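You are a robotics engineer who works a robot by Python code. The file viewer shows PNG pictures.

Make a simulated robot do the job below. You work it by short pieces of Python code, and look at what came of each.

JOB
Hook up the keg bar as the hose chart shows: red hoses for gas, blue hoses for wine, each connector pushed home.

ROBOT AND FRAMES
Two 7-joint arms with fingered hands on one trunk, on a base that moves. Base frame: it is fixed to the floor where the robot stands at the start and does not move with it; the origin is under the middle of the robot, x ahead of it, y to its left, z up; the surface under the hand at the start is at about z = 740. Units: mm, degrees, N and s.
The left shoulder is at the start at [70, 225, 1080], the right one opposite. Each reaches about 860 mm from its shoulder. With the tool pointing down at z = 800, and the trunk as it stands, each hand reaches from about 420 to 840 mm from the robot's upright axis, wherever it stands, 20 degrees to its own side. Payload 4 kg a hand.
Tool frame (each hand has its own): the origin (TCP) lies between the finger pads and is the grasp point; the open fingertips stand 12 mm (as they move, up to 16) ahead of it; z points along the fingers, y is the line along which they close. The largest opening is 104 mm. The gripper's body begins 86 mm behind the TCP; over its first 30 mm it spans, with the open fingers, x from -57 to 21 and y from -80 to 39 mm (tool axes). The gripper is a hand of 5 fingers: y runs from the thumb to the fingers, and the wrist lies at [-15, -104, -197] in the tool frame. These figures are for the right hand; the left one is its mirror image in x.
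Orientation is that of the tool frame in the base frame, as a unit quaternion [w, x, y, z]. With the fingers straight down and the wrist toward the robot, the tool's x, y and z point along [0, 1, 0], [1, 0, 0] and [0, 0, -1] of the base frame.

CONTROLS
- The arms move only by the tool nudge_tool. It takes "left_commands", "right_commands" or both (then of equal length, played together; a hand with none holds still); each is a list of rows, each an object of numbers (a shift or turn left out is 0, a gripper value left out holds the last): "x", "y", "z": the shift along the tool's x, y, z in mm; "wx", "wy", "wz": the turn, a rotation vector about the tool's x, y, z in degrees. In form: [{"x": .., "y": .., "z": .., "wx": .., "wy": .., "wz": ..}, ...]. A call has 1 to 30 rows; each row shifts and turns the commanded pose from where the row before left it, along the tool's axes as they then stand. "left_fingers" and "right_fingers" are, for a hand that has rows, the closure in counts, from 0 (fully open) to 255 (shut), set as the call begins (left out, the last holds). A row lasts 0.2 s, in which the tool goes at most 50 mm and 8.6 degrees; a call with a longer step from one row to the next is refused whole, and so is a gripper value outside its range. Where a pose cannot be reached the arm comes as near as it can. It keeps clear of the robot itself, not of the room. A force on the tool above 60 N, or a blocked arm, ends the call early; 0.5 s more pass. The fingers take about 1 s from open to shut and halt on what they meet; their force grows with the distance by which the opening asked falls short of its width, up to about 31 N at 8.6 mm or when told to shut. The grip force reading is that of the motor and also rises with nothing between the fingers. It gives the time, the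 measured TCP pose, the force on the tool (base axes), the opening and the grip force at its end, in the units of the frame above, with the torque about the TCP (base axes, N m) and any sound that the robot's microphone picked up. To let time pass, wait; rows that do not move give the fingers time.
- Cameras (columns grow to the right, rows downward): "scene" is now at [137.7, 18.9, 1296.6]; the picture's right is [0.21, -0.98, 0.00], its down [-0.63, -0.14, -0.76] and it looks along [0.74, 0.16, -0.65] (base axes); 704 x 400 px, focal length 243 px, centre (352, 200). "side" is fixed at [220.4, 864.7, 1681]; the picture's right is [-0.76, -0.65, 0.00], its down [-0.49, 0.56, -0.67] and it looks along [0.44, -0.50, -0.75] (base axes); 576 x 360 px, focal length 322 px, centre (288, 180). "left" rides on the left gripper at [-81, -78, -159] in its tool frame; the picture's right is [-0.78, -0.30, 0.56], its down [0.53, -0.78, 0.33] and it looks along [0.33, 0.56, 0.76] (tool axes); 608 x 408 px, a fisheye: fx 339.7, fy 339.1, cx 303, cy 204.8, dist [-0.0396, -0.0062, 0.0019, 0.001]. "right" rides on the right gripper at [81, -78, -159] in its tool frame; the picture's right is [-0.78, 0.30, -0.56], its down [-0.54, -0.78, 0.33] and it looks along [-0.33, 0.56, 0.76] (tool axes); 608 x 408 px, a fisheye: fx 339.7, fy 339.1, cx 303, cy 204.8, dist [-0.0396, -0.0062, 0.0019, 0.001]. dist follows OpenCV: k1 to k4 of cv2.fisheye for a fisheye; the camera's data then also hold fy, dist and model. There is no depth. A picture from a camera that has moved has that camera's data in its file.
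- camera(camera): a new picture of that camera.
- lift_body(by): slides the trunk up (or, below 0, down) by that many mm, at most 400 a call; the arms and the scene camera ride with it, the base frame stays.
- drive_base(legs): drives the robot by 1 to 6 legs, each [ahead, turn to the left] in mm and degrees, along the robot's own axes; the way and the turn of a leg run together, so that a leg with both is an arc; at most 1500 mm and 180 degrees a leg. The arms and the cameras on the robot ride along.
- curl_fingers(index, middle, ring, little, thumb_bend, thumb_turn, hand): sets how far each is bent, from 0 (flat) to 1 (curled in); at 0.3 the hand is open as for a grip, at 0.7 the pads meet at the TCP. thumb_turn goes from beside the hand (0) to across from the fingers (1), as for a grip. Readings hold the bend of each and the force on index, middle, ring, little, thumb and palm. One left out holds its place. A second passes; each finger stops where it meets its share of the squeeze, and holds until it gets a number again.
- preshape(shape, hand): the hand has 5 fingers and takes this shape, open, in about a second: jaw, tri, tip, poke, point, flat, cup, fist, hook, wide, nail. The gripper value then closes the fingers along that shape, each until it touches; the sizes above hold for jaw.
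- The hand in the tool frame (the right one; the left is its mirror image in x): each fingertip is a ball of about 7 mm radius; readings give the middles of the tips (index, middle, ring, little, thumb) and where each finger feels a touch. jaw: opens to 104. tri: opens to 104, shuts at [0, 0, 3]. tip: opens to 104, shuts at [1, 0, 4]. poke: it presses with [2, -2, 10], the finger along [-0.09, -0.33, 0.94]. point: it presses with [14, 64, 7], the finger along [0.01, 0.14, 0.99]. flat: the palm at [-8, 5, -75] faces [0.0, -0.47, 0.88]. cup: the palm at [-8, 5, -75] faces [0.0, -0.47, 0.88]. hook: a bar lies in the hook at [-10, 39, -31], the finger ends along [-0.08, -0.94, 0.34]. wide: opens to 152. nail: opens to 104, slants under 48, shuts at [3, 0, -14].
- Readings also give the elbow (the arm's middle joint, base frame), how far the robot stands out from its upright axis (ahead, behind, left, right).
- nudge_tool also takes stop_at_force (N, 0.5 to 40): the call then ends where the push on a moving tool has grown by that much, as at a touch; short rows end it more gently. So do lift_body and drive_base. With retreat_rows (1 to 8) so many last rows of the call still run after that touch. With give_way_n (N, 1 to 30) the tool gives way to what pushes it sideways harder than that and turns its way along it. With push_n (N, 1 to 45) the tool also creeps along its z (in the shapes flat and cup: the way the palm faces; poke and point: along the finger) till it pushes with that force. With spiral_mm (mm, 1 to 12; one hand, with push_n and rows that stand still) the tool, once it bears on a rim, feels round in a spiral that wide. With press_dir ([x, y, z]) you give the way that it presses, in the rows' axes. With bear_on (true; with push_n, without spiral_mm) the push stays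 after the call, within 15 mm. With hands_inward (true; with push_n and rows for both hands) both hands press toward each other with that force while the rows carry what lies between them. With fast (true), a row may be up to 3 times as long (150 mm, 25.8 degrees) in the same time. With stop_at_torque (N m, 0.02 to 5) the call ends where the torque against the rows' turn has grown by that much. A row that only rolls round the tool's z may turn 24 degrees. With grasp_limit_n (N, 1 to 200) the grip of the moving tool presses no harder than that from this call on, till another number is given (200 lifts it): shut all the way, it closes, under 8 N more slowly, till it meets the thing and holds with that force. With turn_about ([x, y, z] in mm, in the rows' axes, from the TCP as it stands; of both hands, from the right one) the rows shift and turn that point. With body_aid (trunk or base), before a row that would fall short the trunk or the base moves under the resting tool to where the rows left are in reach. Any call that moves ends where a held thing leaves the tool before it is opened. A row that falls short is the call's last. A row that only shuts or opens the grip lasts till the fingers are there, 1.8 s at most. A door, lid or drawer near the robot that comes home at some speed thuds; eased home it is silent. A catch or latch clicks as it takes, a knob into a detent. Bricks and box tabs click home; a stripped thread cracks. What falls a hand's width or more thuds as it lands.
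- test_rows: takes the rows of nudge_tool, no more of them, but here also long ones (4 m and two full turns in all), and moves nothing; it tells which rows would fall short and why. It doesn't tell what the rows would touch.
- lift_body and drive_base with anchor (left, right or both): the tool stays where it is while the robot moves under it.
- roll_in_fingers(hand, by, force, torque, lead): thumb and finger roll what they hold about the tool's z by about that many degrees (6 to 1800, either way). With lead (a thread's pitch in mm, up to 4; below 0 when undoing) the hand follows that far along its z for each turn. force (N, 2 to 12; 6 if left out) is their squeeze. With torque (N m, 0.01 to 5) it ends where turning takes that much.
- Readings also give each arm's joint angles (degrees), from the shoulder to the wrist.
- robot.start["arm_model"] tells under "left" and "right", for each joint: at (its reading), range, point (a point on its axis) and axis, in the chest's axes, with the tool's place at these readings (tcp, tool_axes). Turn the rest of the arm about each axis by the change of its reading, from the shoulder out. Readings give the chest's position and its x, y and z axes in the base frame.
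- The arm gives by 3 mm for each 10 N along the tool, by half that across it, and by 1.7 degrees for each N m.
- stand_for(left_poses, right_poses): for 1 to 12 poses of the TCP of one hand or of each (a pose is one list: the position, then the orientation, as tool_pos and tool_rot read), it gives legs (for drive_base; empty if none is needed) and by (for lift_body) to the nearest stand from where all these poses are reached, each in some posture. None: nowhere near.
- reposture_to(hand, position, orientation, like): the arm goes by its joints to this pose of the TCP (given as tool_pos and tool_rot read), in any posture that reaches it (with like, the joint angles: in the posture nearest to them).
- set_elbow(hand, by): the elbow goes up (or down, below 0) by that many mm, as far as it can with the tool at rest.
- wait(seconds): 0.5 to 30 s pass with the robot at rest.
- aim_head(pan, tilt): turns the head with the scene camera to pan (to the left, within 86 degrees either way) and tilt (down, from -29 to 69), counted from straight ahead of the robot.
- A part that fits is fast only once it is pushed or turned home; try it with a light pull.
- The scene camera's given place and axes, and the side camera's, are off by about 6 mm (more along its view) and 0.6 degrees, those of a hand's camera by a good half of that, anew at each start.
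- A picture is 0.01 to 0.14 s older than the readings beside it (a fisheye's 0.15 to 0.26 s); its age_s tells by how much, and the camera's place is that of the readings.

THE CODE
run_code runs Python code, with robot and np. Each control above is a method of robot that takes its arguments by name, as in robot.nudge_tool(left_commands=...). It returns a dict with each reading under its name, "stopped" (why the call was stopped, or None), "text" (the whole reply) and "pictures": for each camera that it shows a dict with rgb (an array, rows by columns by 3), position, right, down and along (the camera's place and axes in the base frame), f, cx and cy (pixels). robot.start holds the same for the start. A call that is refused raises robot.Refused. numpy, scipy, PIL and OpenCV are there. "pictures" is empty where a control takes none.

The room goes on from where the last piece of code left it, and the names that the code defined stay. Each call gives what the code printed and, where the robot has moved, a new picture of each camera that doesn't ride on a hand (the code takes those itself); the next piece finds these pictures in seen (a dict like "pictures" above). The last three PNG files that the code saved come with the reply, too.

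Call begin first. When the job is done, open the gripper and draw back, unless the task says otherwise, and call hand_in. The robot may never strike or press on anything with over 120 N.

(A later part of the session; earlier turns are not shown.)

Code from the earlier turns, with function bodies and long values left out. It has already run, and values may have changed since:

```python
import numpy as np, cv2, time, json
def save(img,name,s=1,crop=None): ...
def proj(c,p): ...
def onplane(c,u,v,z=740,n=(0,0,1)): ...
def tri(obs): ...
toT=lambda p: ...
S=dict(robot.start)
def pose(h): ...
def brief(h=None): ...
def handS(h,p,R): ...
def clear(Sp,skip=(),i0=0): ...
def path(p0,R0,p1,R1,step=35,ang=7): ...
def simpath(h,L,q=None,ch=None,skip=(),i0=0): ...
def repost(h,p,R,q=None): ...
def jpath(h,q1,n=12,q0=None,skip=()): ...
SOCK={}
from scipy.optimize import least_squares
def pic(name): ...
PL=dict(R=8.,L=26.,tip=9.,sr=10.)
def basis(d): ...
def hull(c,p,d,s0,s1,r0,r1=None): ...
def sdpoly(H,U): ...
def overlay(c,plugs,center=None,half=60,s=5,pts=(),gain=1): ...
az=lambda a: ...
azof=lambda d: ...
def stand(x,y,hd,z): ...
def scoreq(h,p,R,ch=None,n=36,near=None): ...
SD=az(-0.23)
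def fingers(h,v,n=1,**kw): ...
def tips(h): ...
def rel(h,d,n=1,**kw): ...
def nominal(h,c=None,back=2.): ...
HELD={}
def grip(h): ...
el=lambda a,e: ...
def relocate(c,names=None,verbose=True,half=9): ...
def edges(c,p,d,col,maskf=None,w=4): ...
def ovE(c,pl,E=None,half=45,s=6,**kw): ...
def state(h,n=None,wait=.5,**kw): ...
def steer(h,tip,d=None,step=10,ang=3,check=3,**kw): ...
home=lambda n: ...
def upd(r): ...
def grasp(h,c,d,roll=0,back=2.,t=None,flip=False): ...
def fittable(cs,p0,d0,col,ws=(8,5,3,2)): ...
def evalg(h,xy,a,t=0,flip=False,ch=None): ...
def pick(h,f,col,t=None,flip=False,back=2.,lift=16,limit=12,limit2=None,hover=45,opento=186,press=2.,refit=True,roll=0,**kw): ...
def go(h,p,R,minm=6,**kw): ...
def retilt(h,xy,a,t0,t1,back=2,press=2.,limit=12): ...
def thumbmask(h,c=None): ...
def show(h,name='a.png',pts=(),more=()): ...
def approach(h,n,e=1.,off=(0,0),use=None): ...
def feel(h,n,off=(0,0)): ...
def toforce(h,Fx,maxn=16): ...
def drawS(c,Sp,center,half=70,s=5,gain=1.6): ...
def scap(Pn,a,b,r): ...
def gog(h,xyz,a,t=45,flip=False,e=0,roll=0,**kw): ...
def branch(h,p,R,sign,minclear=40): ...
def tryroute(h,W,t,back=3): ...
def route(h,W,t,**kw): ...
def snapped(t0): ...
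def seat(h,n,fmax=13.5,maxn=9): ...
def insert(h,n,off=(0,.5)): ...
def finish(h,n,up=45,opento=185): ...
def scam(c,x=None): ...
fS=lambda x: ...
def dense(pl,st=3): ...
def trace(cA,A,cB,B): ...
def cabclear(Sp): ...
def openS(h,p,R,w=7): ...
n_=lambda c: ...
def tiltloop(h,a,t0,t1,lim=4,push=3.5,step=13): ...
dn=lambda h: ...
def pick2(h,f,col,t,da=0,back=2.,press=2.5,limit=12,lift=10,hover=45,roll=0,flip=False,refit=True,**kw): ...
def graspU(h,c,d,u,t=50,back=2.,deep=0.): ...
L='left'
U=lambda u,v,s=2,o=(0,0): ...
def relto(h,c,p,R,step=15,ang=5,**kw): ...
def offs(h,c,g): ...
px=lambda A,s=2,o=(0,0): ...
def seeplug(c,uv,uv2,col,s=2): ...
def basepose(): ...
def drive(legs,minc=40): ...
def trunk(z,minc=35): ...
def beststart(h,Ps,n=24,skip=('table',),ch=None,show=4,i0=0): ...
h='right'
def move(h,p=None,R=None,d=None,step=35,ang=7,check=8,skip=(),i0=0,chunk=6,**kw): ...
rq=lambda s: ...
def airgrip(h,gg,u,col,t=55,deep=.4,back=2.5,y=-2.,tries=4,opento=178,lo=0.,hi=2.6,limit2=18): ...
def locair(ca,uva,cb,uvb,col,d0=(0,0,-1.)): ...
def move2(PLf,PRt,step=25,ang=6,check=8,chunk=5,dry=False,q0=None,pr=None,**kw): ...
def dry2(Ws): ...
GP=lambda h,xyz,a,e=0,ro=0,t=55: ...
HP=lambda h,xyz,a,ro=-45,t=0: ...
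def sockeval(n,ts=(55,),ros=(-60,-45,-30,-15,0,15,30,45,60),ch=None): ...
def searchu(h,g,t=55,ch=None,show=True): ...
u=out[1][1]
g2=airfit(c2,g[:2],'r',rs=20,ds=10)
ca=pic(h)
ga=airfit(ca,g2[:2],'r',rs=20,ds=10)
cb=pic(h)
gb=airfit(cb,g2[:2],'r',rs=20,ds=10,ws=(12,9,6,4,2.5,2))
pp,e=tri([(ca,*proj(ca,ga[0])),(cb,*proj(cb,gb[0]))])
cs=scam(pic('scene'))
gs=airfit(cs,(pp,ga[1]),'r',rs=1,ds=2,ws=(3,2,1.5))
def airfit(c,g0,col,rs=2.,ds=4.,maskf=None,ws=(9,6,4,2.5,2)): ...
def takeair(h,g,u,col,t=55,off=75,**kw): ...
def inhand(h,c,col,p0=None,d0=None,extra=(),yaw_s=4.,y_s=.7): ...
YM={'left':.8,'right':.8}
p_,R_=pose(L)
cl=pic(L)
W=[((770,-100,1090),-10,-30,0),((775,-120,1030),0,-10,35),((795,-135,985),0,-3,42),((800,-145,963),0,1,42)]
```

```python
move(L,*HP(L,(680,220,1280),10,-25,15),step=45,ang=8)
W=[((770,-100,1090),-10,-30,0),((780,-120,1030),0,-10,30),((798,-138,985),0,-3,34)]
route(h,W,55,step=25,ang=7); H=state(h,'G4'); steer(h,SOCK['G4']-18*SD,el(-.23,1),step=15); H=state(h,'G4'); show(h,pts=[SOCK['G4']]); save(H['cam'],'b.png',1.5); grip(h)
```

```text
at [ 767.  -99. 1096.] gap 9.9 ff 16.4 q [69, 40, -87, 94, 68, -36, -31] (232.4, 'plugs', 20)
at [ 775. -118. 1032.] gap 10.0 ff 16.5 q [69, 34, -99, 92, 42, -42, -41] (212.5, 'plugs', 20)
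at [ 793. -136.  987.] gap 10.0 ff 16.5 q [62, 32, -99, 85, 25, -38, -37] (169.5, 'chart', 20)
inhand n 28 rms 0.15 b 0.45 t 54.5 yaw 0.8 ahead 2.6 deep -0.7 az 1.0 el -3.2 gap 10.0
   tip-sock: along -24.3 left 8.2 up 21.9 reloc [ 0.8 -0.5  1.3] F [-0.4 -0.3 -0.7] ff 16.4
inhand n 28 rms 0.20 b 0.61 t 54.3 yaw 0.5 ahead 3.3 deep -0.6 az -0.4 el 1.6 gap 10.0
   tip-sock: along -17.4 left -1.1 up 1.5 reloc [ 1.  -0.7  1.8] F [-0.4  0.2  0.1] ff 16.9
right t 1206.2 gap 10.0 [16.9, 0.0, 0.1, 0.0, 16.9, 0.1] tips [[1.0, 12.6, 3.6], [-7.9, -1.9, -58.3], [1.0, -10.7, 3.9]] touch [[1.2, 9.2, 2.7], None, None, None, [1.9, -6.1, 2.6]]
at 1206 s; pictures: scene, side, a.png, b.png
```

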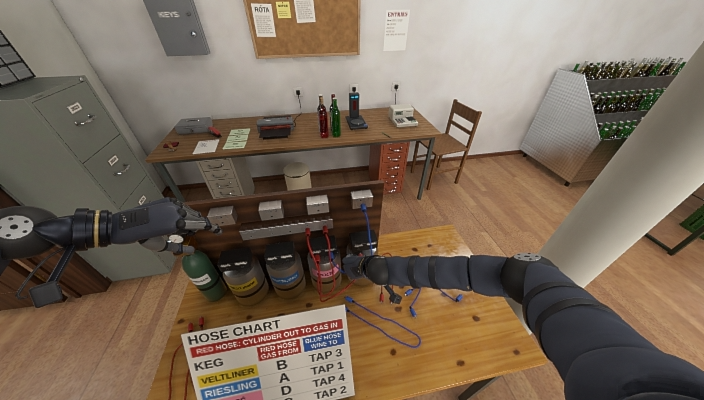

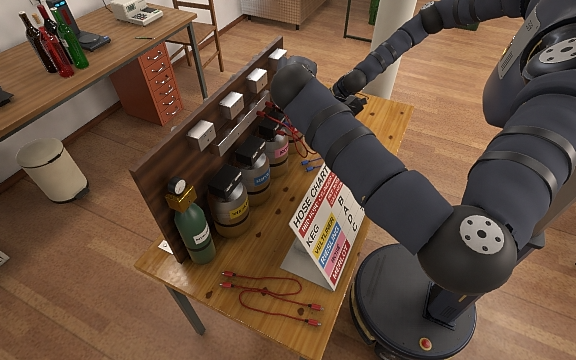

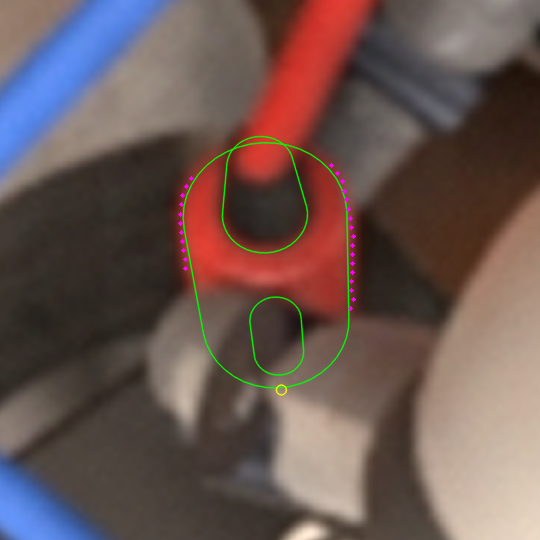

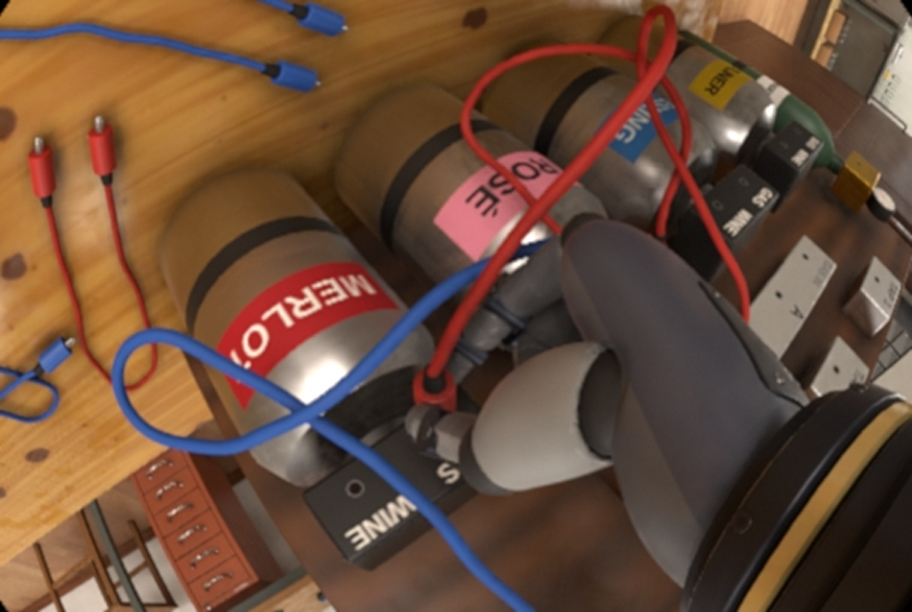

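```python
ok=insert(h,'G4')
if ok: finish(h,'G4',up=45)
```

```text
inhand n 27 rms 0.21 b 0.67 t 55.0 yaw 0.7 ahead 3.5 deep -0.6 az -0.7 el 0.5 gap 10.0
   tip-sock: along -12.3 left -0.5 up 0.7 reloc [ 0.6 -1.   2.1] F [0.1 0.2 0.8] ff 17.0
inhand n 27 rms 0.18 b 0.62 t 54.7 yaw 0.2 ahead 3.4 deep -0.7 az -0.9 el 1.0 gap 10.0
   tip-sock: along -3.9 left 0.1 up 0.5 reloc [ 1.  -0.8  1.4] F [ 0.5 -0.7  0.1] ff 16.9
   clearance at home (21.7, 'heads', 2)
   feel: stopped in row 10 (r [-0.5  1.8 -0.1]
inhand n 28 rms 0.11 b 0.67 t 54.2 yaw 0.5 ahead 3.1 deep -0.4 az -0.3 el 1.2 gap 9.9
   tip-sock: along 3.4 left 0.3 up 0.1 reloc [ 1.5 -1.   1.1] F [-1.  -0.   0.1] ff 17.5
   off 0.0 -0.5 fw 3.5
inhand n 29 rms 0.15 b 0.59 t 57.8 yaw 1.2 ahead 2.3 deep -0.8 az -1.7 el -2.3 gap 10.0
   tip-sock: along 3.5 left 0.7 up -0.5 reloc [ 0.7 -1.2  1.8] F [-4.7  0.3  0.2] ff 17.9
   off 0.6 0.9 fw 3.5
inhand n 30 rms 0.13 b 0.53 t 53.9 yaw 0.7 ahead 2.2 deep -0.4 az 0.1 el 1.2 gap 10.1
   tip-sock: along 4.9 left 1.1 up -1.5 reloc [ 1.2 -1.   1.9] F [-8.9  0.7  0.8] ff 17.9
   off -0.1 -0.4 fw 2.5
inhand n 32 rms 0.16 b 0.53 t 54.5 yaw 0.6 ahead 1.6 deep -0.4 az -0.3 el 0.5 gap 10.8
   tip-sock: along 4.8 left 1.3 up -1.6 reloc [ 1.2 -1.3  2.1] F [-10.   -0.6   0.5] ff 18.9
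   off 0.0 -0.2 fw 2.2
inhand n 32 rms 0.15 b 0.49 t 54.6 yaw -0.0 ahead 1.3 deep -0.3 az -0.8 el 0.8 gap 10.7
   tip-sock: along 5.6 left 1.3 up -1.5 reloc [ 1.2 -0.3  1.6] F [-13.2   0.2   1.8] ff 19.0
   off 0.2 -0.3 fw 1.0
inhand n 32 rms 0.18 b 0.40 t 54.5 yaw -0.1 ahead 0.7 deep -0.5 az -0.9 el 0.9 gap 10.8
   tip-sock: along 5.1 left 1.1 up -1.1 reloc [ 1.  -0.   1.7] F [-12.9  -0.6   0.6] ff 19.2
  >> 1220.1 ['heard: snap']
   off 0.2 -0.3 fw 1.4
inhand n 30 rms 0.19 b 0.64 t 55.3 yaw 2.0 ahead 3.0 deep 0.7 az 0.3 el -0.8 gap 11.0
   tip-sock: along 10.6 left 0.3 up -1.0 reloc [ 0.6 -0.5  0.5] F [-9.8 -0.2  2.6] ff 17.7
snapped True
inhand n 33 rms 0.24 b 0.37 t 54.9 yaw -2.0 ahead 1.6 deep -0.8 az -2.7 el 1.7 gap 9.3
   tip-sock: along 8.3 left -0.3 up 0.8 reloc [ 1.  -1.2  2.1] F [ 2.8  1.5 -0.6] ff 17.6
pull test [2.8 0.6 0.5] 8.3
at 1233 s; pictures: scene, side, a.png
```

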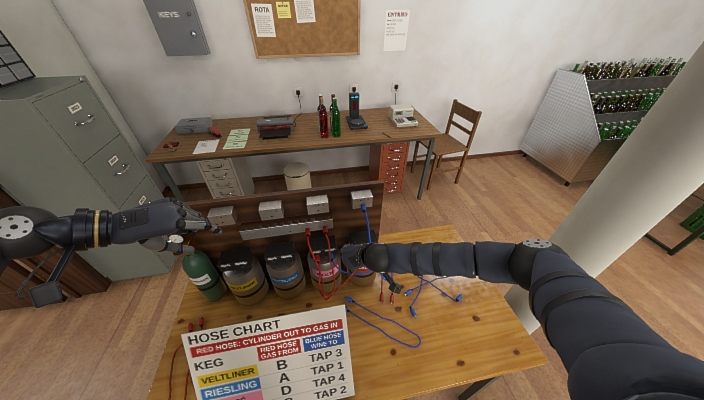

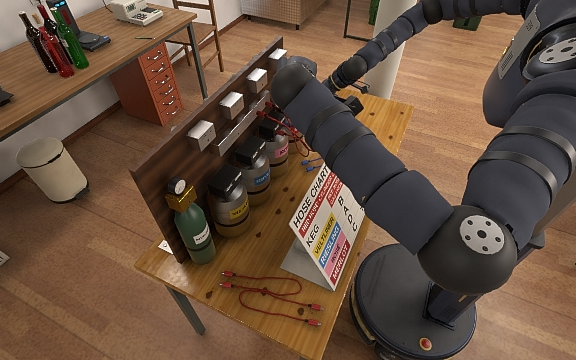

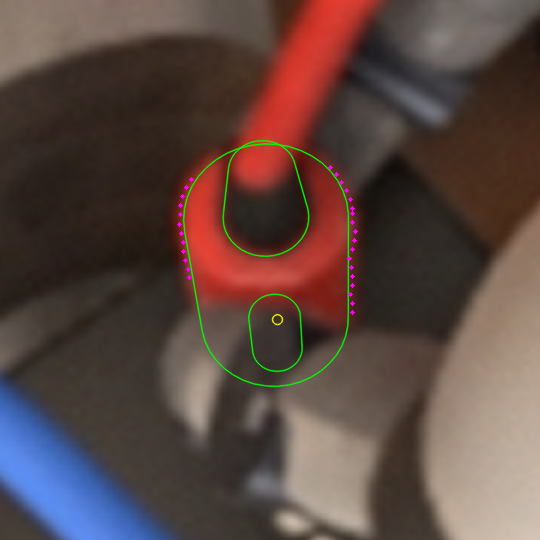

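```python
r=move(h,d=(-15,15,70),step=20,stop_at_force=3); move(h,*GP(h,(750,-130,1160),0,0,0,40)); upd(robot.wait(seconds=.5)); cr=relocate(pic(h)); save(cr,'a.png',2)
save(np.hstack([overlay(cr,[home(n)],half=35,s=5,gain=1.5) for n in ('C','G4','D')]),'b.png')
for st,xyz in (((172,0,-35,1430),(620,-330,1490)),((172,0,0,1440),(700,0,1680))):
    ch=stand(*st); print(st)
    for e in (20,45,70): print(e,[rq(scoreq('right',*GP('right',xyz,st[2]+a,e,0,50),ch=ch,n=18))[0] for a in (-30,0,30,60)],[rq(scoreq('right',*GP('right',xyz,st[2]+a,e,-40,50),ch=ch,n=18))[0] for a in (-30,0,30,60)])
    print('air',[(ua,rq(scoreq('left',*graspU('left',np.array(xyz)-[0,0,590],(0,0,-1),az(ua+st[2])),ch=ch,n=18)),clear(handS('left',*graspU('left',np.array(xyz)-[0,0,590],(0,0,-1),az(ua+st[2]))))[0]) for ua in (50,70,90)])
```

```text
reloc right ['T2', 'T3', 'B', 'W4'] [1.5 0.7 0.6] [ 4. -2. -2.] rms 0.15
(172, 0, -35, 1430)
20 [28, 23, 35, 45] [14, 21, 44, 36]
45 [22, 14, 27, 45] [16, 24, 45, 30]
70 [23, 17, 30, 45] [23, 35, 45, 15]
air [(50, (26, [57, 7, -110, 28, -11, 42, 123]), 72.6), (70, (32, [54, 19, -103, 55, -21, 11, 138]), 71.9), (90, (23, [45, 23, -91, 69, 0, -15, 118]), 59.1)]
(172, 0, 0, 1440)
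20 [31, 43, 45, 43] [26, 31, 45, 40]
45 [27, 27, 36, 45] [20, 27, 45, 41]
70 [27, 20, 31, 45] [21, 32, 45, 33]
air [(50, (45, [45, 28, -55, 81, 89, -55, 2]), 94.1), (70, (45, [30, 25, -40, 96, 59, -54, 29]), 92.8), (90, (38, [18, 17, -32, 106, 28, -59, 51]), 92.3)]
at 1239 s; pictures: scene, side, a.png, b.png
```

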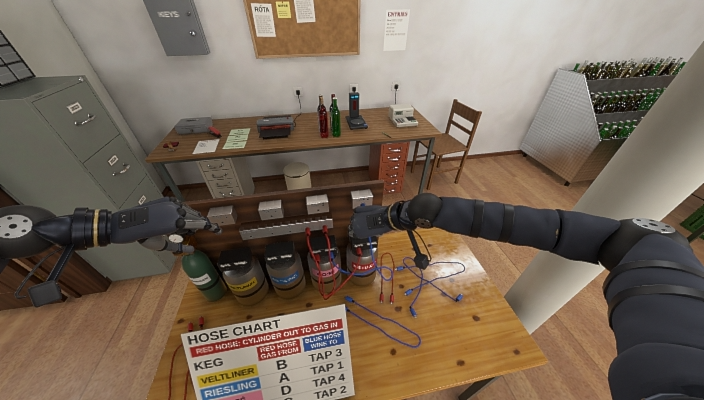

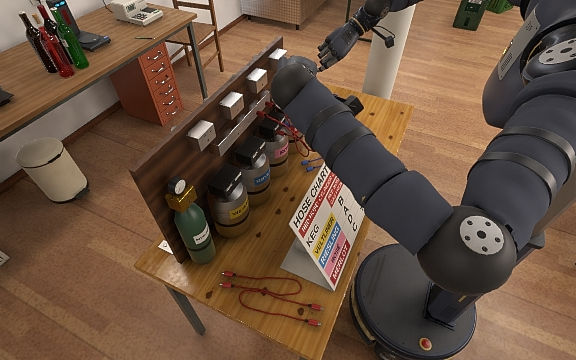

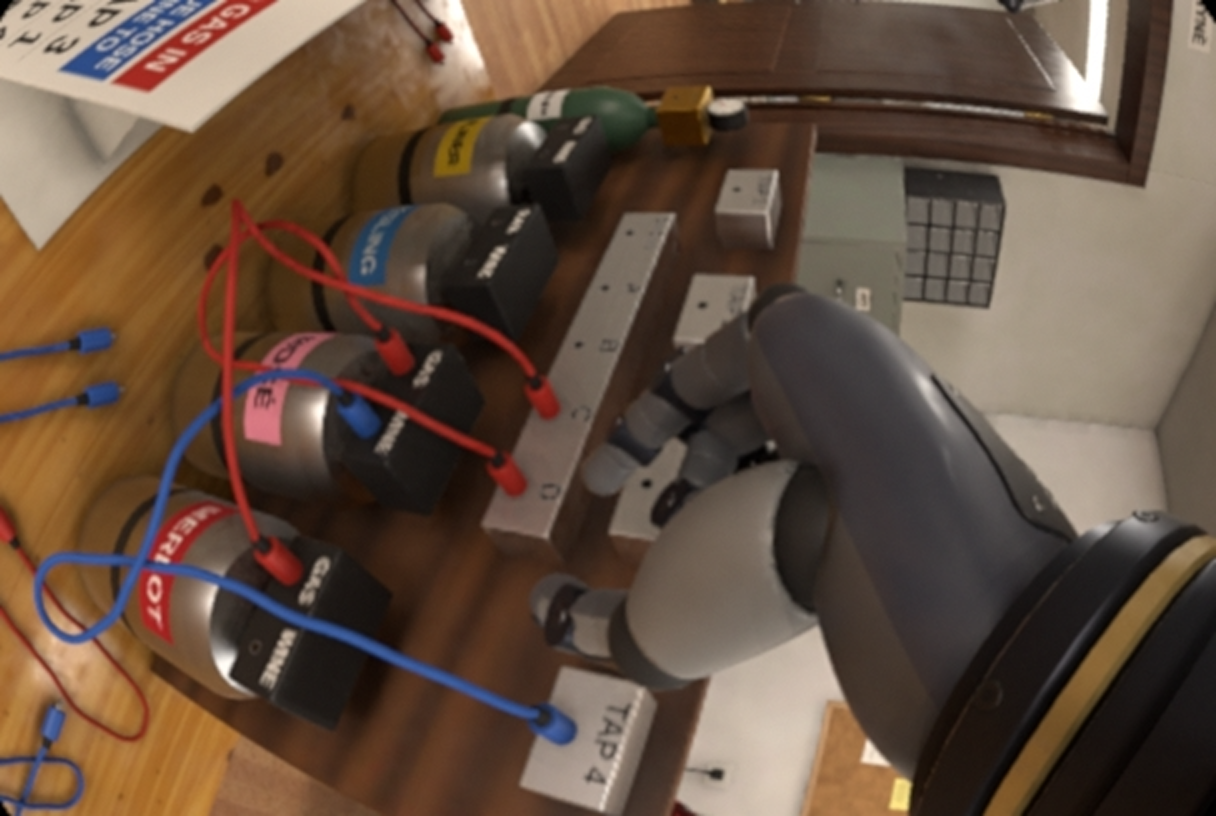

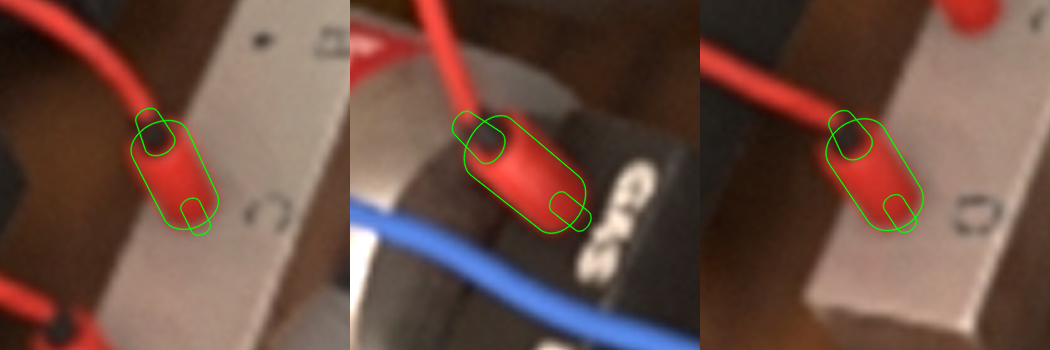

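```python
move(L,*HP(L,(640,280,1370),20,-35,15),step=45,ang=8); move(h,*GP(h,(640,-330,1200),-10,0,0,35),step=45,ang=8); trunk(1300)
go(h,*GP(h,(640,-380,900),-25,0,0,20)); upd(robot.wait(seconds=.5)); c=pic(h); save(c,'a.png',2)
```

```text
chest 1301.0 None
at [ 635. -379.  901.] q [59, 80, -94, 102, 106, -20, -70] el [ 299. -545. 1264.] ((149.0, 'table', 0), (291.9, 'pillar', 20))
at 1246 s; pictures: scene, side, a.png
```

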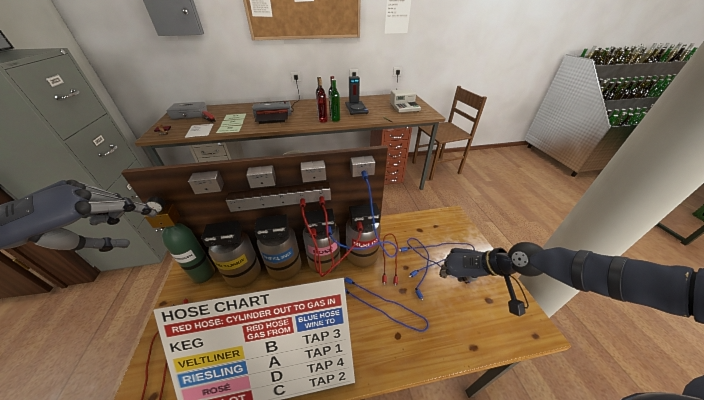

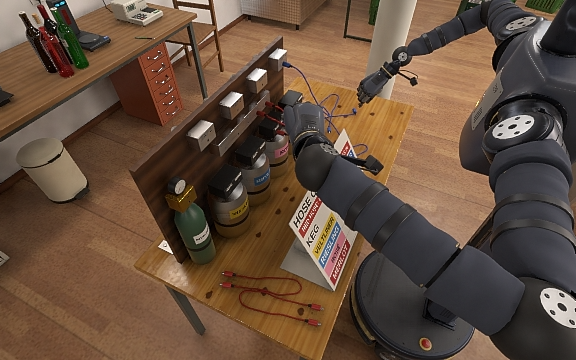

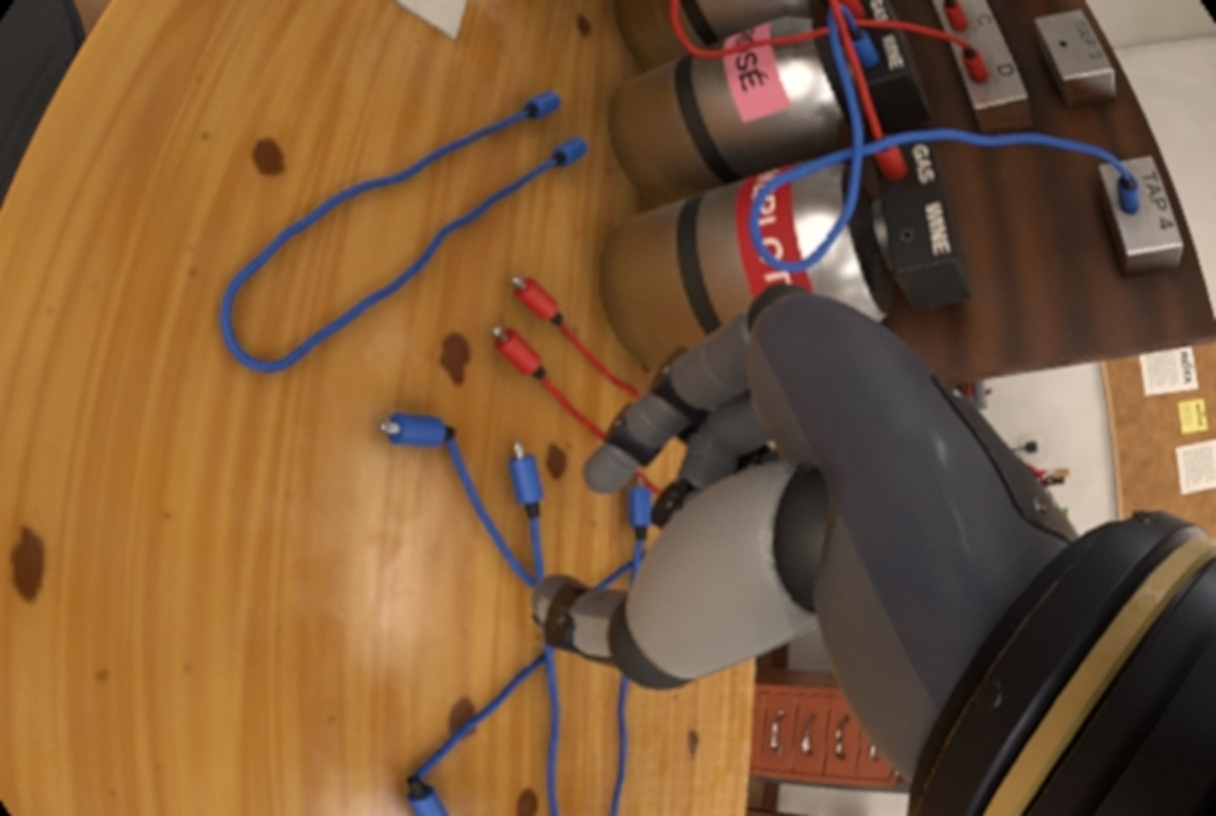

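```python
def cablepinch(h,xy,a,t=10,hover=30,limit=15,**kw):
    p,R=grasp(h,(xy[0],xy[1],748),az(a),t=t,back=0); fingers(h,186,1)
    move(h,p+[0,0,hover],R,skip=('table',),**kw); rel(h,(0,0,12-hover),2,stop_at_force=4); r=rel(h,(0,0,-16),6,stop_at_force=3); print('touch',pose(h)[0],'want',p)
    if pose(h)[0][2]>p[2]+4: raise Exception('stopped high')
    rel(h,(0,0,-1.5),1); fingers(h,255,8,grasp_limit_n=limit); rel(h,(0,0,8),1); grip(h)
pts=np.array([onplane(c,*u_,742.5) for u_ in px([(228,300),(228,335),(243,360),(268,368),(295,355)])]); print(pts.round())
cp=pts[2]; a=azof(pts[3]-pts[1]); print(a)
cablepinch(h,cp,a,t=10); c0=pic(h)
move(h,d=az(-133)*112,step=15,skip=('table',)); rel(h,(0,0,-4)); fingers(h,186,4); rel(h,(0,0,40),2)
go(h,*GP(h,(620,-280,900),0,0,0,20)); upd(robot.wait(seconds=.5)); c=pic(h); save(c,'a.png',2)
```

```text
[[ 566. -285.  742.]
 [ 570. -301.  742.]
 [ 580. -310.  742.]
 [ 594. -310.  742.]
 [ 606. -300.  742.]]
-21.39938248319671
touch [ 581.3 -309.4  753. ] want [ 579.8 -309.8  751.4]
right t 1253.3 gap 0.1 [0.1, 0.1, 0.0, 0.0, 0.0, 0.0] tips [[4.1, 1.0, 3.0], [-7.8, -2.4, -56.7], [-2.5, -3.0, 3.0]] touch [[2.9, 23.6, 11.7], None, None, None, [2.7, -26.5, 11.9]]
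off [ 2.6 -1.6 -3. ] 0.6
at [ 618. -282.  900.] q [43, 72, -73, 106, 103, -35, -84] el [ 324. -536. 1220.] ((148.7, 'table', 0), (323.0, 'table', 20))
at 1262 s; pictures: scene, side, a.png
```

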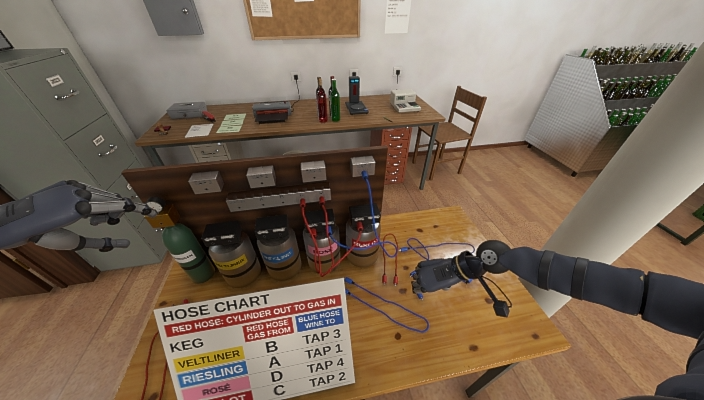

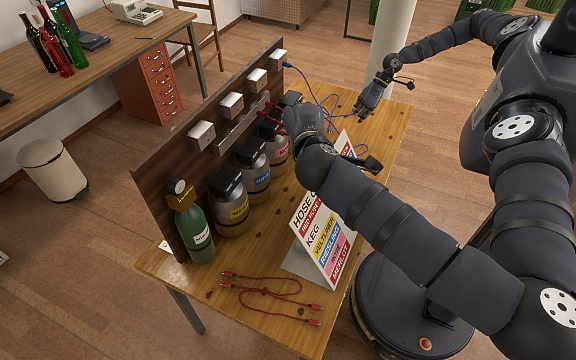

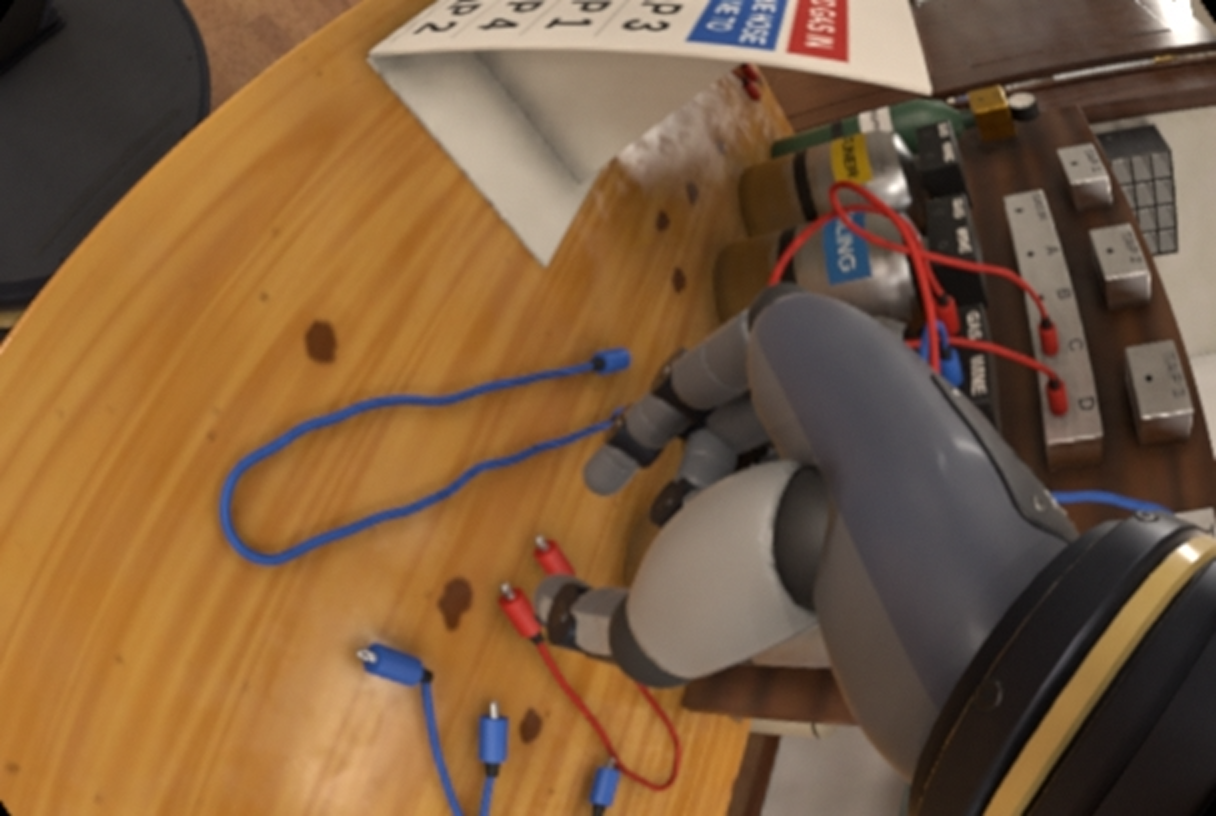

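```python
def dragby(h,xy,a,moves,t=10,push=1.5):
    p,R=grasp(h,(xy[0],xy[1],748),az(a),t=t,back=0); fingers(h,250,1,grasp_limit_n=5)
    move(h,p+[0,0,30],R,skip=('table',)); rel(h,(0,0,-18),2,stop_at_force=4); r=rel(h,(0,0,-16),6,stop_at_force=2); print('touch',pose(h)[0],'want',p)
    for d in moves:
        s=simpath(h,path(*pose(h),pose(h)[0]+d,pose(h)[1]),skip=('table',))
        if not s['ok'] or s['clear'][0]<10: raise Exception(str(s))
        rel(h,d,int(np.ceil(np.linalg.norm(d)/10)),push_n=push,press_dir=dn(h)); print(pose(h)[0],toT(S[h+'_force']))
    rel(h,-np.array(d)/np.linalg.norm(d)*5+[0,0,8],1); rel(h,(0,0,35),2)
dragby(h,(592,-290),-43,[az(-133)*130])
go(h,*GP(h,(600,-260,900),10,0,0,25)); upd(robot.wait(seconds=.5)); c=pic(h); save(c,'a.png',2)
```

```text
off [0.7 3.2 3. ] 0.4
touch [ 591.2 -286.7  753.1] want [ 591.6 -289.6  751.4]
[ 502.7 -382.3  752.4] [-0.5  0.9  1.4]
straight {'ok': True, 'clear': (56.2, 'table', 0), 'self': 197, 'pair': 557, 'margin': 1, 'q': array([  99.8,   65.7, -145.6,  109.6,  -27.8,   16.2,   48.9])} joint 34.46338707719735 [ 24.4  71.1 -53.3 109.5 101.1 -39.8 -95.3] ((42.7, 'table', 0), 195, 557)
Traceback (most recent call last):
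  File "code197", line 10, in <module>
    go(h,*GP(h,(600,-260,900),10,0,0,25)); upd(robot.wait(seconds=.5)); c=pic(h); save(c,'a.png',2)
    ~~^^^^^^^^^^^^^^^^^^^^^^^^^^^^^^^^^^^
  File "code58", line 9, in go
    if q is None or j[0][0]<45 or j[1]<20 or j[2]<60: raise Exception('no safe way')
                                                      ^^^^^^^^^^^^^^^^^^^^^^^^^^^^^^
Exception: no safe way
at 1273 s; pictures: scene, side
```

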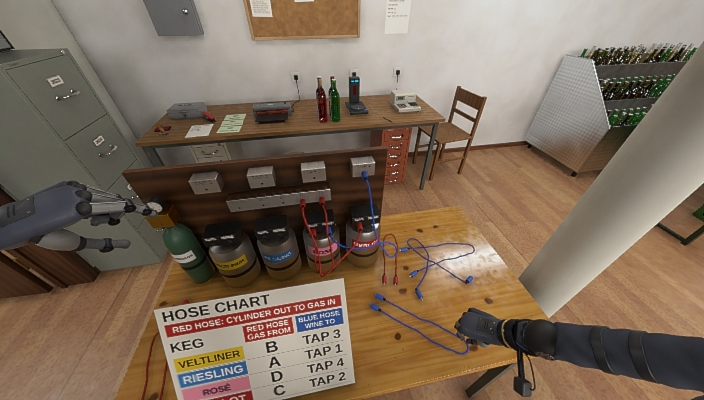

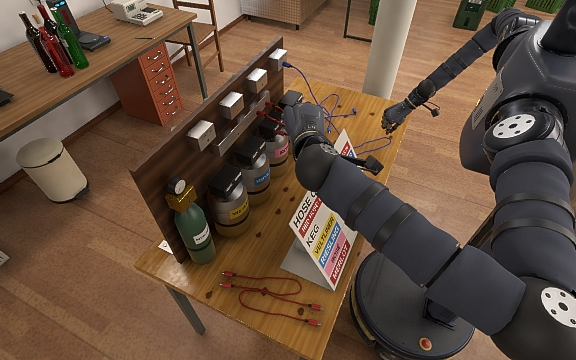

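```python
rel(h,(0,0,90),3); fingers(h,186,1); cs=scam(pic('scene'))
fa=seeplug(cs,(379,297),(388,302),'b',s=1); fb=seeplug(cs,(374,307),(383,312),'b',s=1); save(overlay(cs,[fa,fb],half=25,s=10),'a.png')
for f in (fa,fb):
    P=grasp(h,f[0],f[1],t=50); print(clear(openS(h,*P),('table',)),cabclear(openS(h,*P)),rq(scoreq(h,*P)))
f=fa; P=grasp(h,f[0],f[1],t=50); Ps=[(P[0]+[-60,-60,130],P[1]),(P[0]+[0,0,45],P[1]),P]; print([cabclear(openS(h,*p_))['b3'] for p_ in Ps]); out=beststart(h,Ps)
```

```text
[ 695.9 -187.   747.9] 47.3 0.12 12
[ 663.6 -161.7  747.9] 53.0 0.2 12
(105.0, 'kegs', 1) {'b3': (65, 13), 'r3': (162, 7)} (37, [51, 32, -104, 39, -12, 63, -14])
(83.8, 'foot', 0) {'b3': (66, 16), 'r3': (162, 7)} (45, [49, 34, -98, 48, -23, 61, -11])
[(80, 1), (37, 13), (65, 13)]
56.5 [ 38.  61. -67.  82. -44.  61.  11.] (109.3, 'kegs', 1) mg 38 self 147 [ 39.  31. -69.  40. -46.  68.  -4.] ((129.6, 'table', 0), 195, 571)
56.4 [ 23.  55. -43.  82. -58.  69.  18.] (109.3, 'kegs', 1) mg 38 self 133 [ 34.  28. -49.  40. -64.  73.  -0.] ((129.6, 'table', 0), 195, 563)
56.4 [ 57.  62. -96.  82. -27.  55.   1.] (109.3, 'kegs', 1) mg 38 self 159 [ 48.  32. -93.  40. -23.  63. -11.] ((129.6, 'table', 0), 195, 572)
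54.6 [ 14.  47. -25.  82. -70.  78.  22.] (109.3, 'kegs', 1) mg 37 self 119 [ 30.  24. -33.  40. -78.  78.   2.] ((129.6, 'table', 0), 192, 548)
at 1275 s; pictures: scene, side, a.png
```

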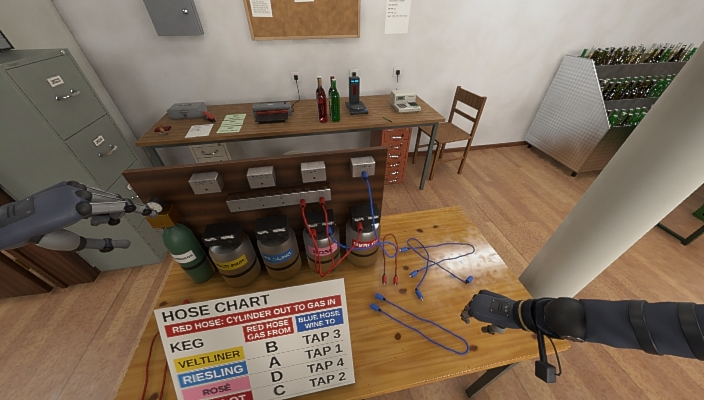

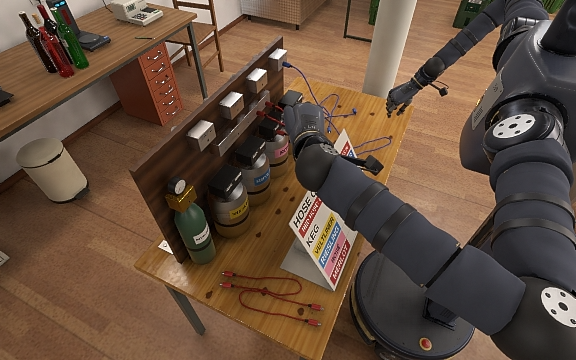

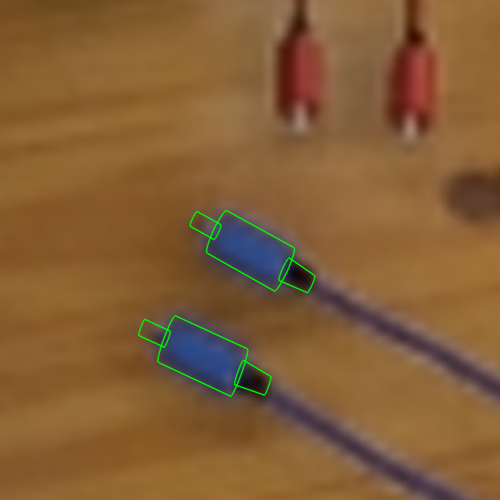

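```python
f=fb; P=grasp(h,f[0],f[1],t=50)
for hd in (-15,-25):
    print(hd,'pick',rq(scoreq(h,*P,ch=stand(172,0,hd,1280))))
    for xyz in ((620,-280,930),(600,-300,950)):
        ch=stand(172,0,hd,1400)
        print('  ',xyz,[(ua,rq(scoreq(L,*graspU(L,xyz,(0,0,-1),az(ua)),ch=ch,n=18))[0],clear(handS(L,*graspU(L,xyz,(0,0,-1),az(ua))))[0],cabclear(handS(L,*graspU(L,xyz,(0,0,-1),az(ua))))['b3'][0]) for ua in (30,50,70)],'hold',[rq(scoreq(h,*GP(h,np.array(xyz)+[20,20,590],a,45,0,50),ch=stand(172,0,hd,1440),n=18)) for a in (30,50)])
```

```text
-15 pick (29, [57, 12, -113, 31, -16, 69, -11])
   (620, -280, 930) [(30, 26, 59.8, 33), (50, 28, 36.9, 36), (70, 34, 60.8, 50)] hold [(35, [83, 68, -68, 109, -9, 43, 16]), (44, [87, 58, -72, 89, -3, 71, 11])]
   (600, -300, 950) [(30, 26, 78.7, 65), (50, 32, 67.2, 68), (70, 32, 94.4, 78)] hold [(35, [80, 71, -61, 109, -10, 47, 21]), (42, [87, 61, -69, 90, -3, 73, 15])]
-25 pick (-99, None)
   (620, -280, 930) [(30, 33, 59.8, 33), (50, 28, 36.9, 36), (70, 36, 60.8, 50)] hold [(44, [94, 53, -83, 100, 0, 44, 8]), (41, [93, 42, -81, 79, 1, 74, 7])]
   (600, -300, 950) [(30, 41, 78.7, 65), (50, 39, 67.2, 68), (70, 43, 94.4, 78)] hold [(43, [95, 57, -79, 101, -2, 47, 12]), (39, [94, 45, -79, 80, 1, 76, 10])]
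at 1275 s; pictures: none, as the robot has not moved
```

```python
def pick2(h,f,col,t,da=0,back=2.5,press=2.5,limit=12,lift=10,hover=45,roll=0,flip=False,refit=True,**kw):
    G=lambda g:grasp(h,g[0],az(azof(g[1])+da),roll=roll,t=t,back=back,flip=flip)
    p,R=G(f)
    if abs(S[h+'_finger_gap']-28)>3: fingers(h,186,5)
    r=move(h,p+[0,0,hover],R,skip=('table',),**kw)
    if r['stopped']: raise Exception('stopped')
    upd(robot.wait(seconds=.5)); c1=pic(h); g=f
    if refit:
        g=fittable([c1],f[0],f[1],col,(10,7,4,2.5,2)); print('seen',g[0],round(azof(g[1]),1),round(g[2],2),len(g[3][0]),'shift',g[0]-f[0])
        if g[2]>.8 or np.linalg.norm(g[0]-f[0])>7 or len(g[3][0])<25: save(overlay(c1,[f,g],half=60),'a.png'); raise Exception('fit doubtful')
    p,R=G(g); relto(h,c1,p+[0,0,12],R,12,4,stop_at_force=4)
    r=rel(h,(0,0,-16),6,stop_at_force=3); print('touch at',pose(h)[0],'want',p,S[h+'_finger forces'])
    if pose(h)[0][2]>p[2]+3.5: c3=pic(h); save(overlay(c3,[g],half=60),'a.png'); raise Exception('stopped high')
    rel(h,(0,0,-press),2); fingers(h,186,2); print('pressed',toT(S[h+'_force']),S[h+'_finger forces']); c3=pic(h)
    fingers(h,255,8,grasp_limit_n=limit)
    print('closed',pose(h)[0],toT(S[h+'_force']),S[h+'_finger_gap'],S[h+'_finger forces'],tips(h)[[0,4],2])
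    HELD[h]=dict(col=col,c=R.T@(g[0]-p),d=R.T@g[1],flip=flip)
    if lift: rel(h,(0,0,lift),max(1,int(lift/8)))
    upd(robot.wait(seconds=.5)); c5=pic(h); grip(h); tp,R5=c5['tool']; pl=(tp+R5@HELD[h]['c'],R5@HELD[h]['d'])
    if not flip: pl=inhand(h,c5,col,*pl,yaw_s=5)
    save(np.hstack([overlay(c1,[g],half=50,s=4),overlay(c3,[g],half=50,s=4,gain=1.5),overlay(c5,[pl],half=50,s=4,gain=1.5)]),'pick_%s.png'%h)
def setup(h,Ps,sign=None,minc=45,**kw):
    out=beststart(h,Ps,show=0,**kw)
    for sc_,q,s in out:
        if sign and np.sign(q[5])!=sign: continue
        j=jpath(h,q,n=16)
        if j[0][0]>=minc and j[1]>=20 and j[2]>=60: print('setup',round(sc_),q.round(),j,s['clear'],s['margin']); repost(h,*Ps[0],q); brief(h); return
    raise Exception('no posture %s'%[(round(o[0]),o[1].round(),jpath(h,o[1])) for o in out[:3]])
move(h,d=(70,60,30)); drive([[0,-15]]); trunk(1275)
Ps=[(P[0]+[-40,-60,130],P[1]),(P[0]+[0,0,45],P[1]),P]; setup(h,Ps)
pick2(h,f,'b',50)
```

```text
sweep (163.3, 'table', 0, 'right') to 172 1 -15
base [ 172.     1.3  -15.5 1305.5] None
chest 1277.0 None
setup 43 [ 51.  39. -73.  73. -54.  73.  18.] ((129.6, 'table', 0), 181, 415) (88.0, 'foot', 0) 29
right p [ 620.3 -225.6  878. ] F [-0.1 -0.5 -0.9] gap 28.0 ff [0.1, 0.0, 0.0, 0.1, 0.0, 0.1] q [52, 39, -73, 74, -54, 73, 18] el [ 333. -478. 1110.]
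seen [ 663.7 -159.8  747.9] 50.5 0.18 63 shift [0.1 1.9 0. ]
touch at [ 659.9 -165.5  750.5] want [ 660.4 -163.8  750.1] [0.8, 0.0, 0.0, 0.0, 0.6, 0.0]
pressed [-2.   1.   5.8] [5.4, 0.0, 0.0, 0.1, 0.9, 0.0]
closed [ 658.4 -164.1  749.7] [-1.2  1.8  6.2] 18.5 [14.0, 0.0, 0.0, 0.0, 7.3, 0.1] [747.1 748.5]
right t 1293.4 gap 16.7 [4.0, 0.0, 0.0, 0.0, 4.0, 0.1] tips [[1.4, 13.9, 3.9], [-7.8, -3.2, -59.0], [-0.2, -13.1, 1.9]] touch [[0.7, 8.7, 4.1], None, None, None, [1.5, -7.0, 3.2]]
inhand n 35 rms 0.18 b -0.04 t 50.2 yaw -0.1 ahead 1.7 deep 0.1 az 49.9 el -0.4 gap 16.7
at 1293 s; pictures: scene, side, pick_right.png
```

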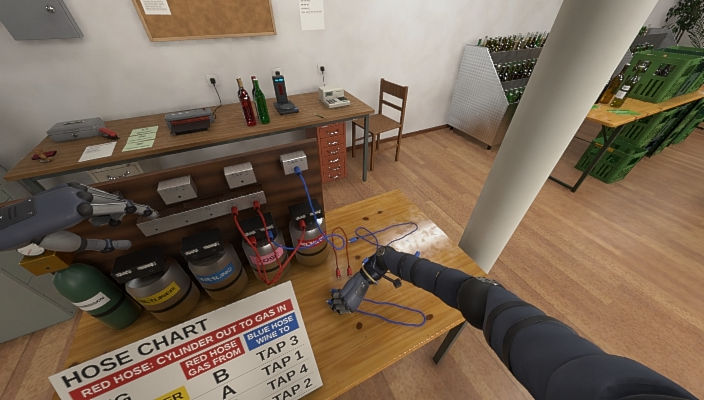

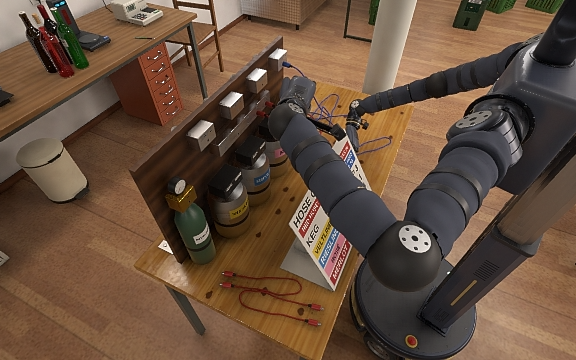

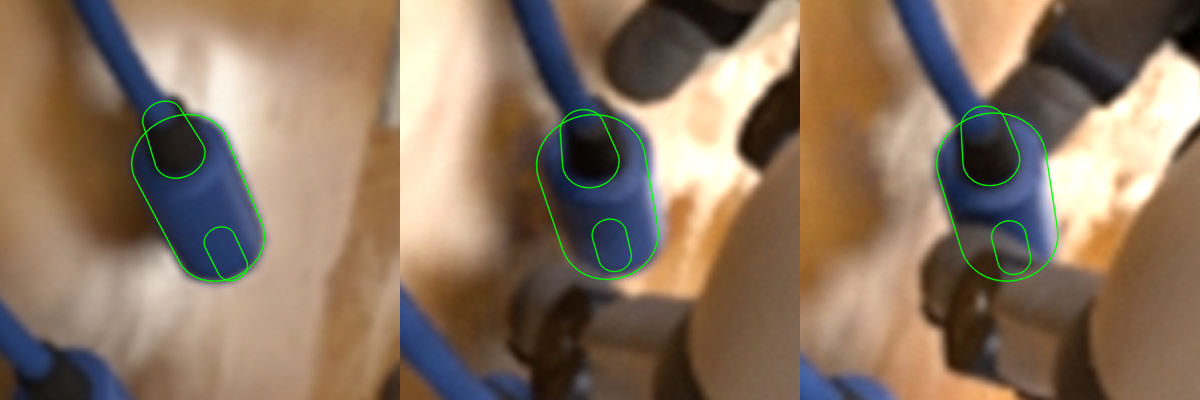

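```python
fingers(h,255,6,grasp_limit_n=18); grip(h); H=state(h); H=state(h,wait=2.5); grip(h)
```

```text
right t 1294.8 gap 14.1 [5.9, 0.0, 0.0, 0.0, 5.7, 0.0] tips [[0.4, 13.0, 4.1], [-8.4, -3.4, -58.9], [0.4, -13.5, 2.7]] touch [[0.9, 8.8, 4.1], None, None, None, [1.5, -6.8, 4.5]]
relocate: too few 0
inhand n 35 rms 0.22 b -0.06 t 50.2 yaw 1.6 ahead 0.2 deep 0.4 az 51.6 el -0.4 gap 14.1
relocate: too few 0
inhand n 36 rms 0.16 b -0.25 t 50.1 yaw 1.5 ahead -0.2 deep 0.3 az 51.6 el -0.2 gap 14.1
right t 1297.8 gap 14.1 [5.9, 0.0, 0.1, 0.0, 5.7, 0.2] tips [[0.4, 13.0, 4.1], [-8.4, -3.4, -58.9], [0.4, -13.5, 2.7]] touch [[0.9, 9.4, 3.9], None, None, None, [1.1, -6.0, 3.9]]
at 1298 s; pictures: scene, side
```

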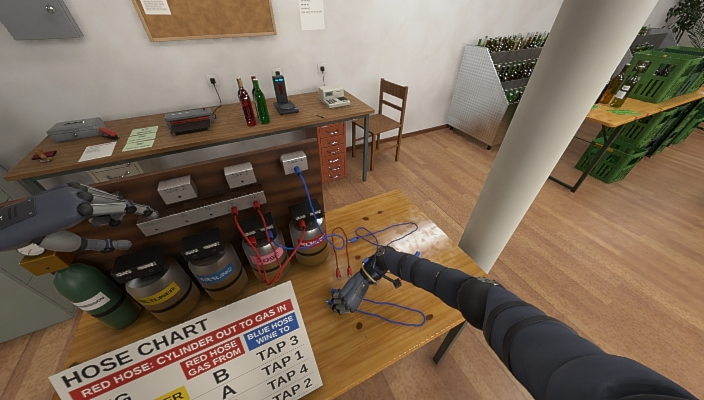

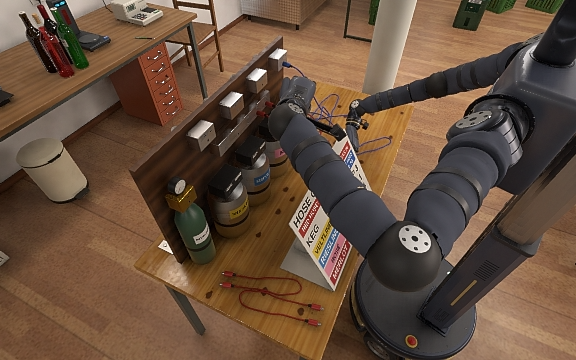

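```python
for lim in (26,34,42):
    fingers(h,255,5,grasp_limit_n=lim); grip(h)
    if S[h+'_finger forces'][0]>13: break
H=state(h); H=state(h,wait=2); grip(h)
```

```text
right t 1298.9 gap 13.6 [9.3, 0.1, 0.0, 0.0, 9.0, 0.0] tips [[0.4, 13.0, 4.1], [-8.4, -3.4, -58.9], [0.5, -12.0, 1.5]] touch [[1.1, 9.1, 4.6], None, None, None, [0.2, -7.2, 3.1]]
right t 1300.0 gap 13.4 [11.7, 0.1, 0.0, 0.1, 11.5, 0.0] tips [[0.4, 13.0, 4.1], [-8.4, -3.4, -58.9], [0.5, -12.0, 1.5]] touch [[0.6, 8.9, 4.6], None, None, None, [1.3, -6.6, 3.1]]
right t 1301.1 gap 13.4 [11.7, 0.0, 0.0, 0.0, 11.5, 0.1] tips [[0.4, 13.0, 4.1], [-8.4, -3.4, -58.9], [0.5, -12.0, 1.5]] touch [[1.3, 8.6, 3.9], None, None, None, [0.7, -6.3, 2.8]]
relocate: too few 0
inhand n 33 rms 0.20 b -0.13 t 50.0 yaw 0.9 ahead 0.8 deep -0.2 az 51.0 el -0.2 gap 13.4
relocate: too few 0
inhand n 34 rms 0.20 b 0.04 t 50.8 yaw 1.9 ahead 0.8 deep -0.3 az 52.0 el -1.0 gap 13.4
right t 1303.6 gap 13.4 [11.7, 0.1, 0.0, 0.0, 11.4, 0.0] tips [[0.4, 13.0, 4.1], [-8.4, -3.4, -58.9], [0.5, -12.0, 1.5]] touch [[2.0, 8.8, 4.4], None, None, None, [0.8, -6.8, 2.9]]
at 1304 s; pictures: scene, side
```

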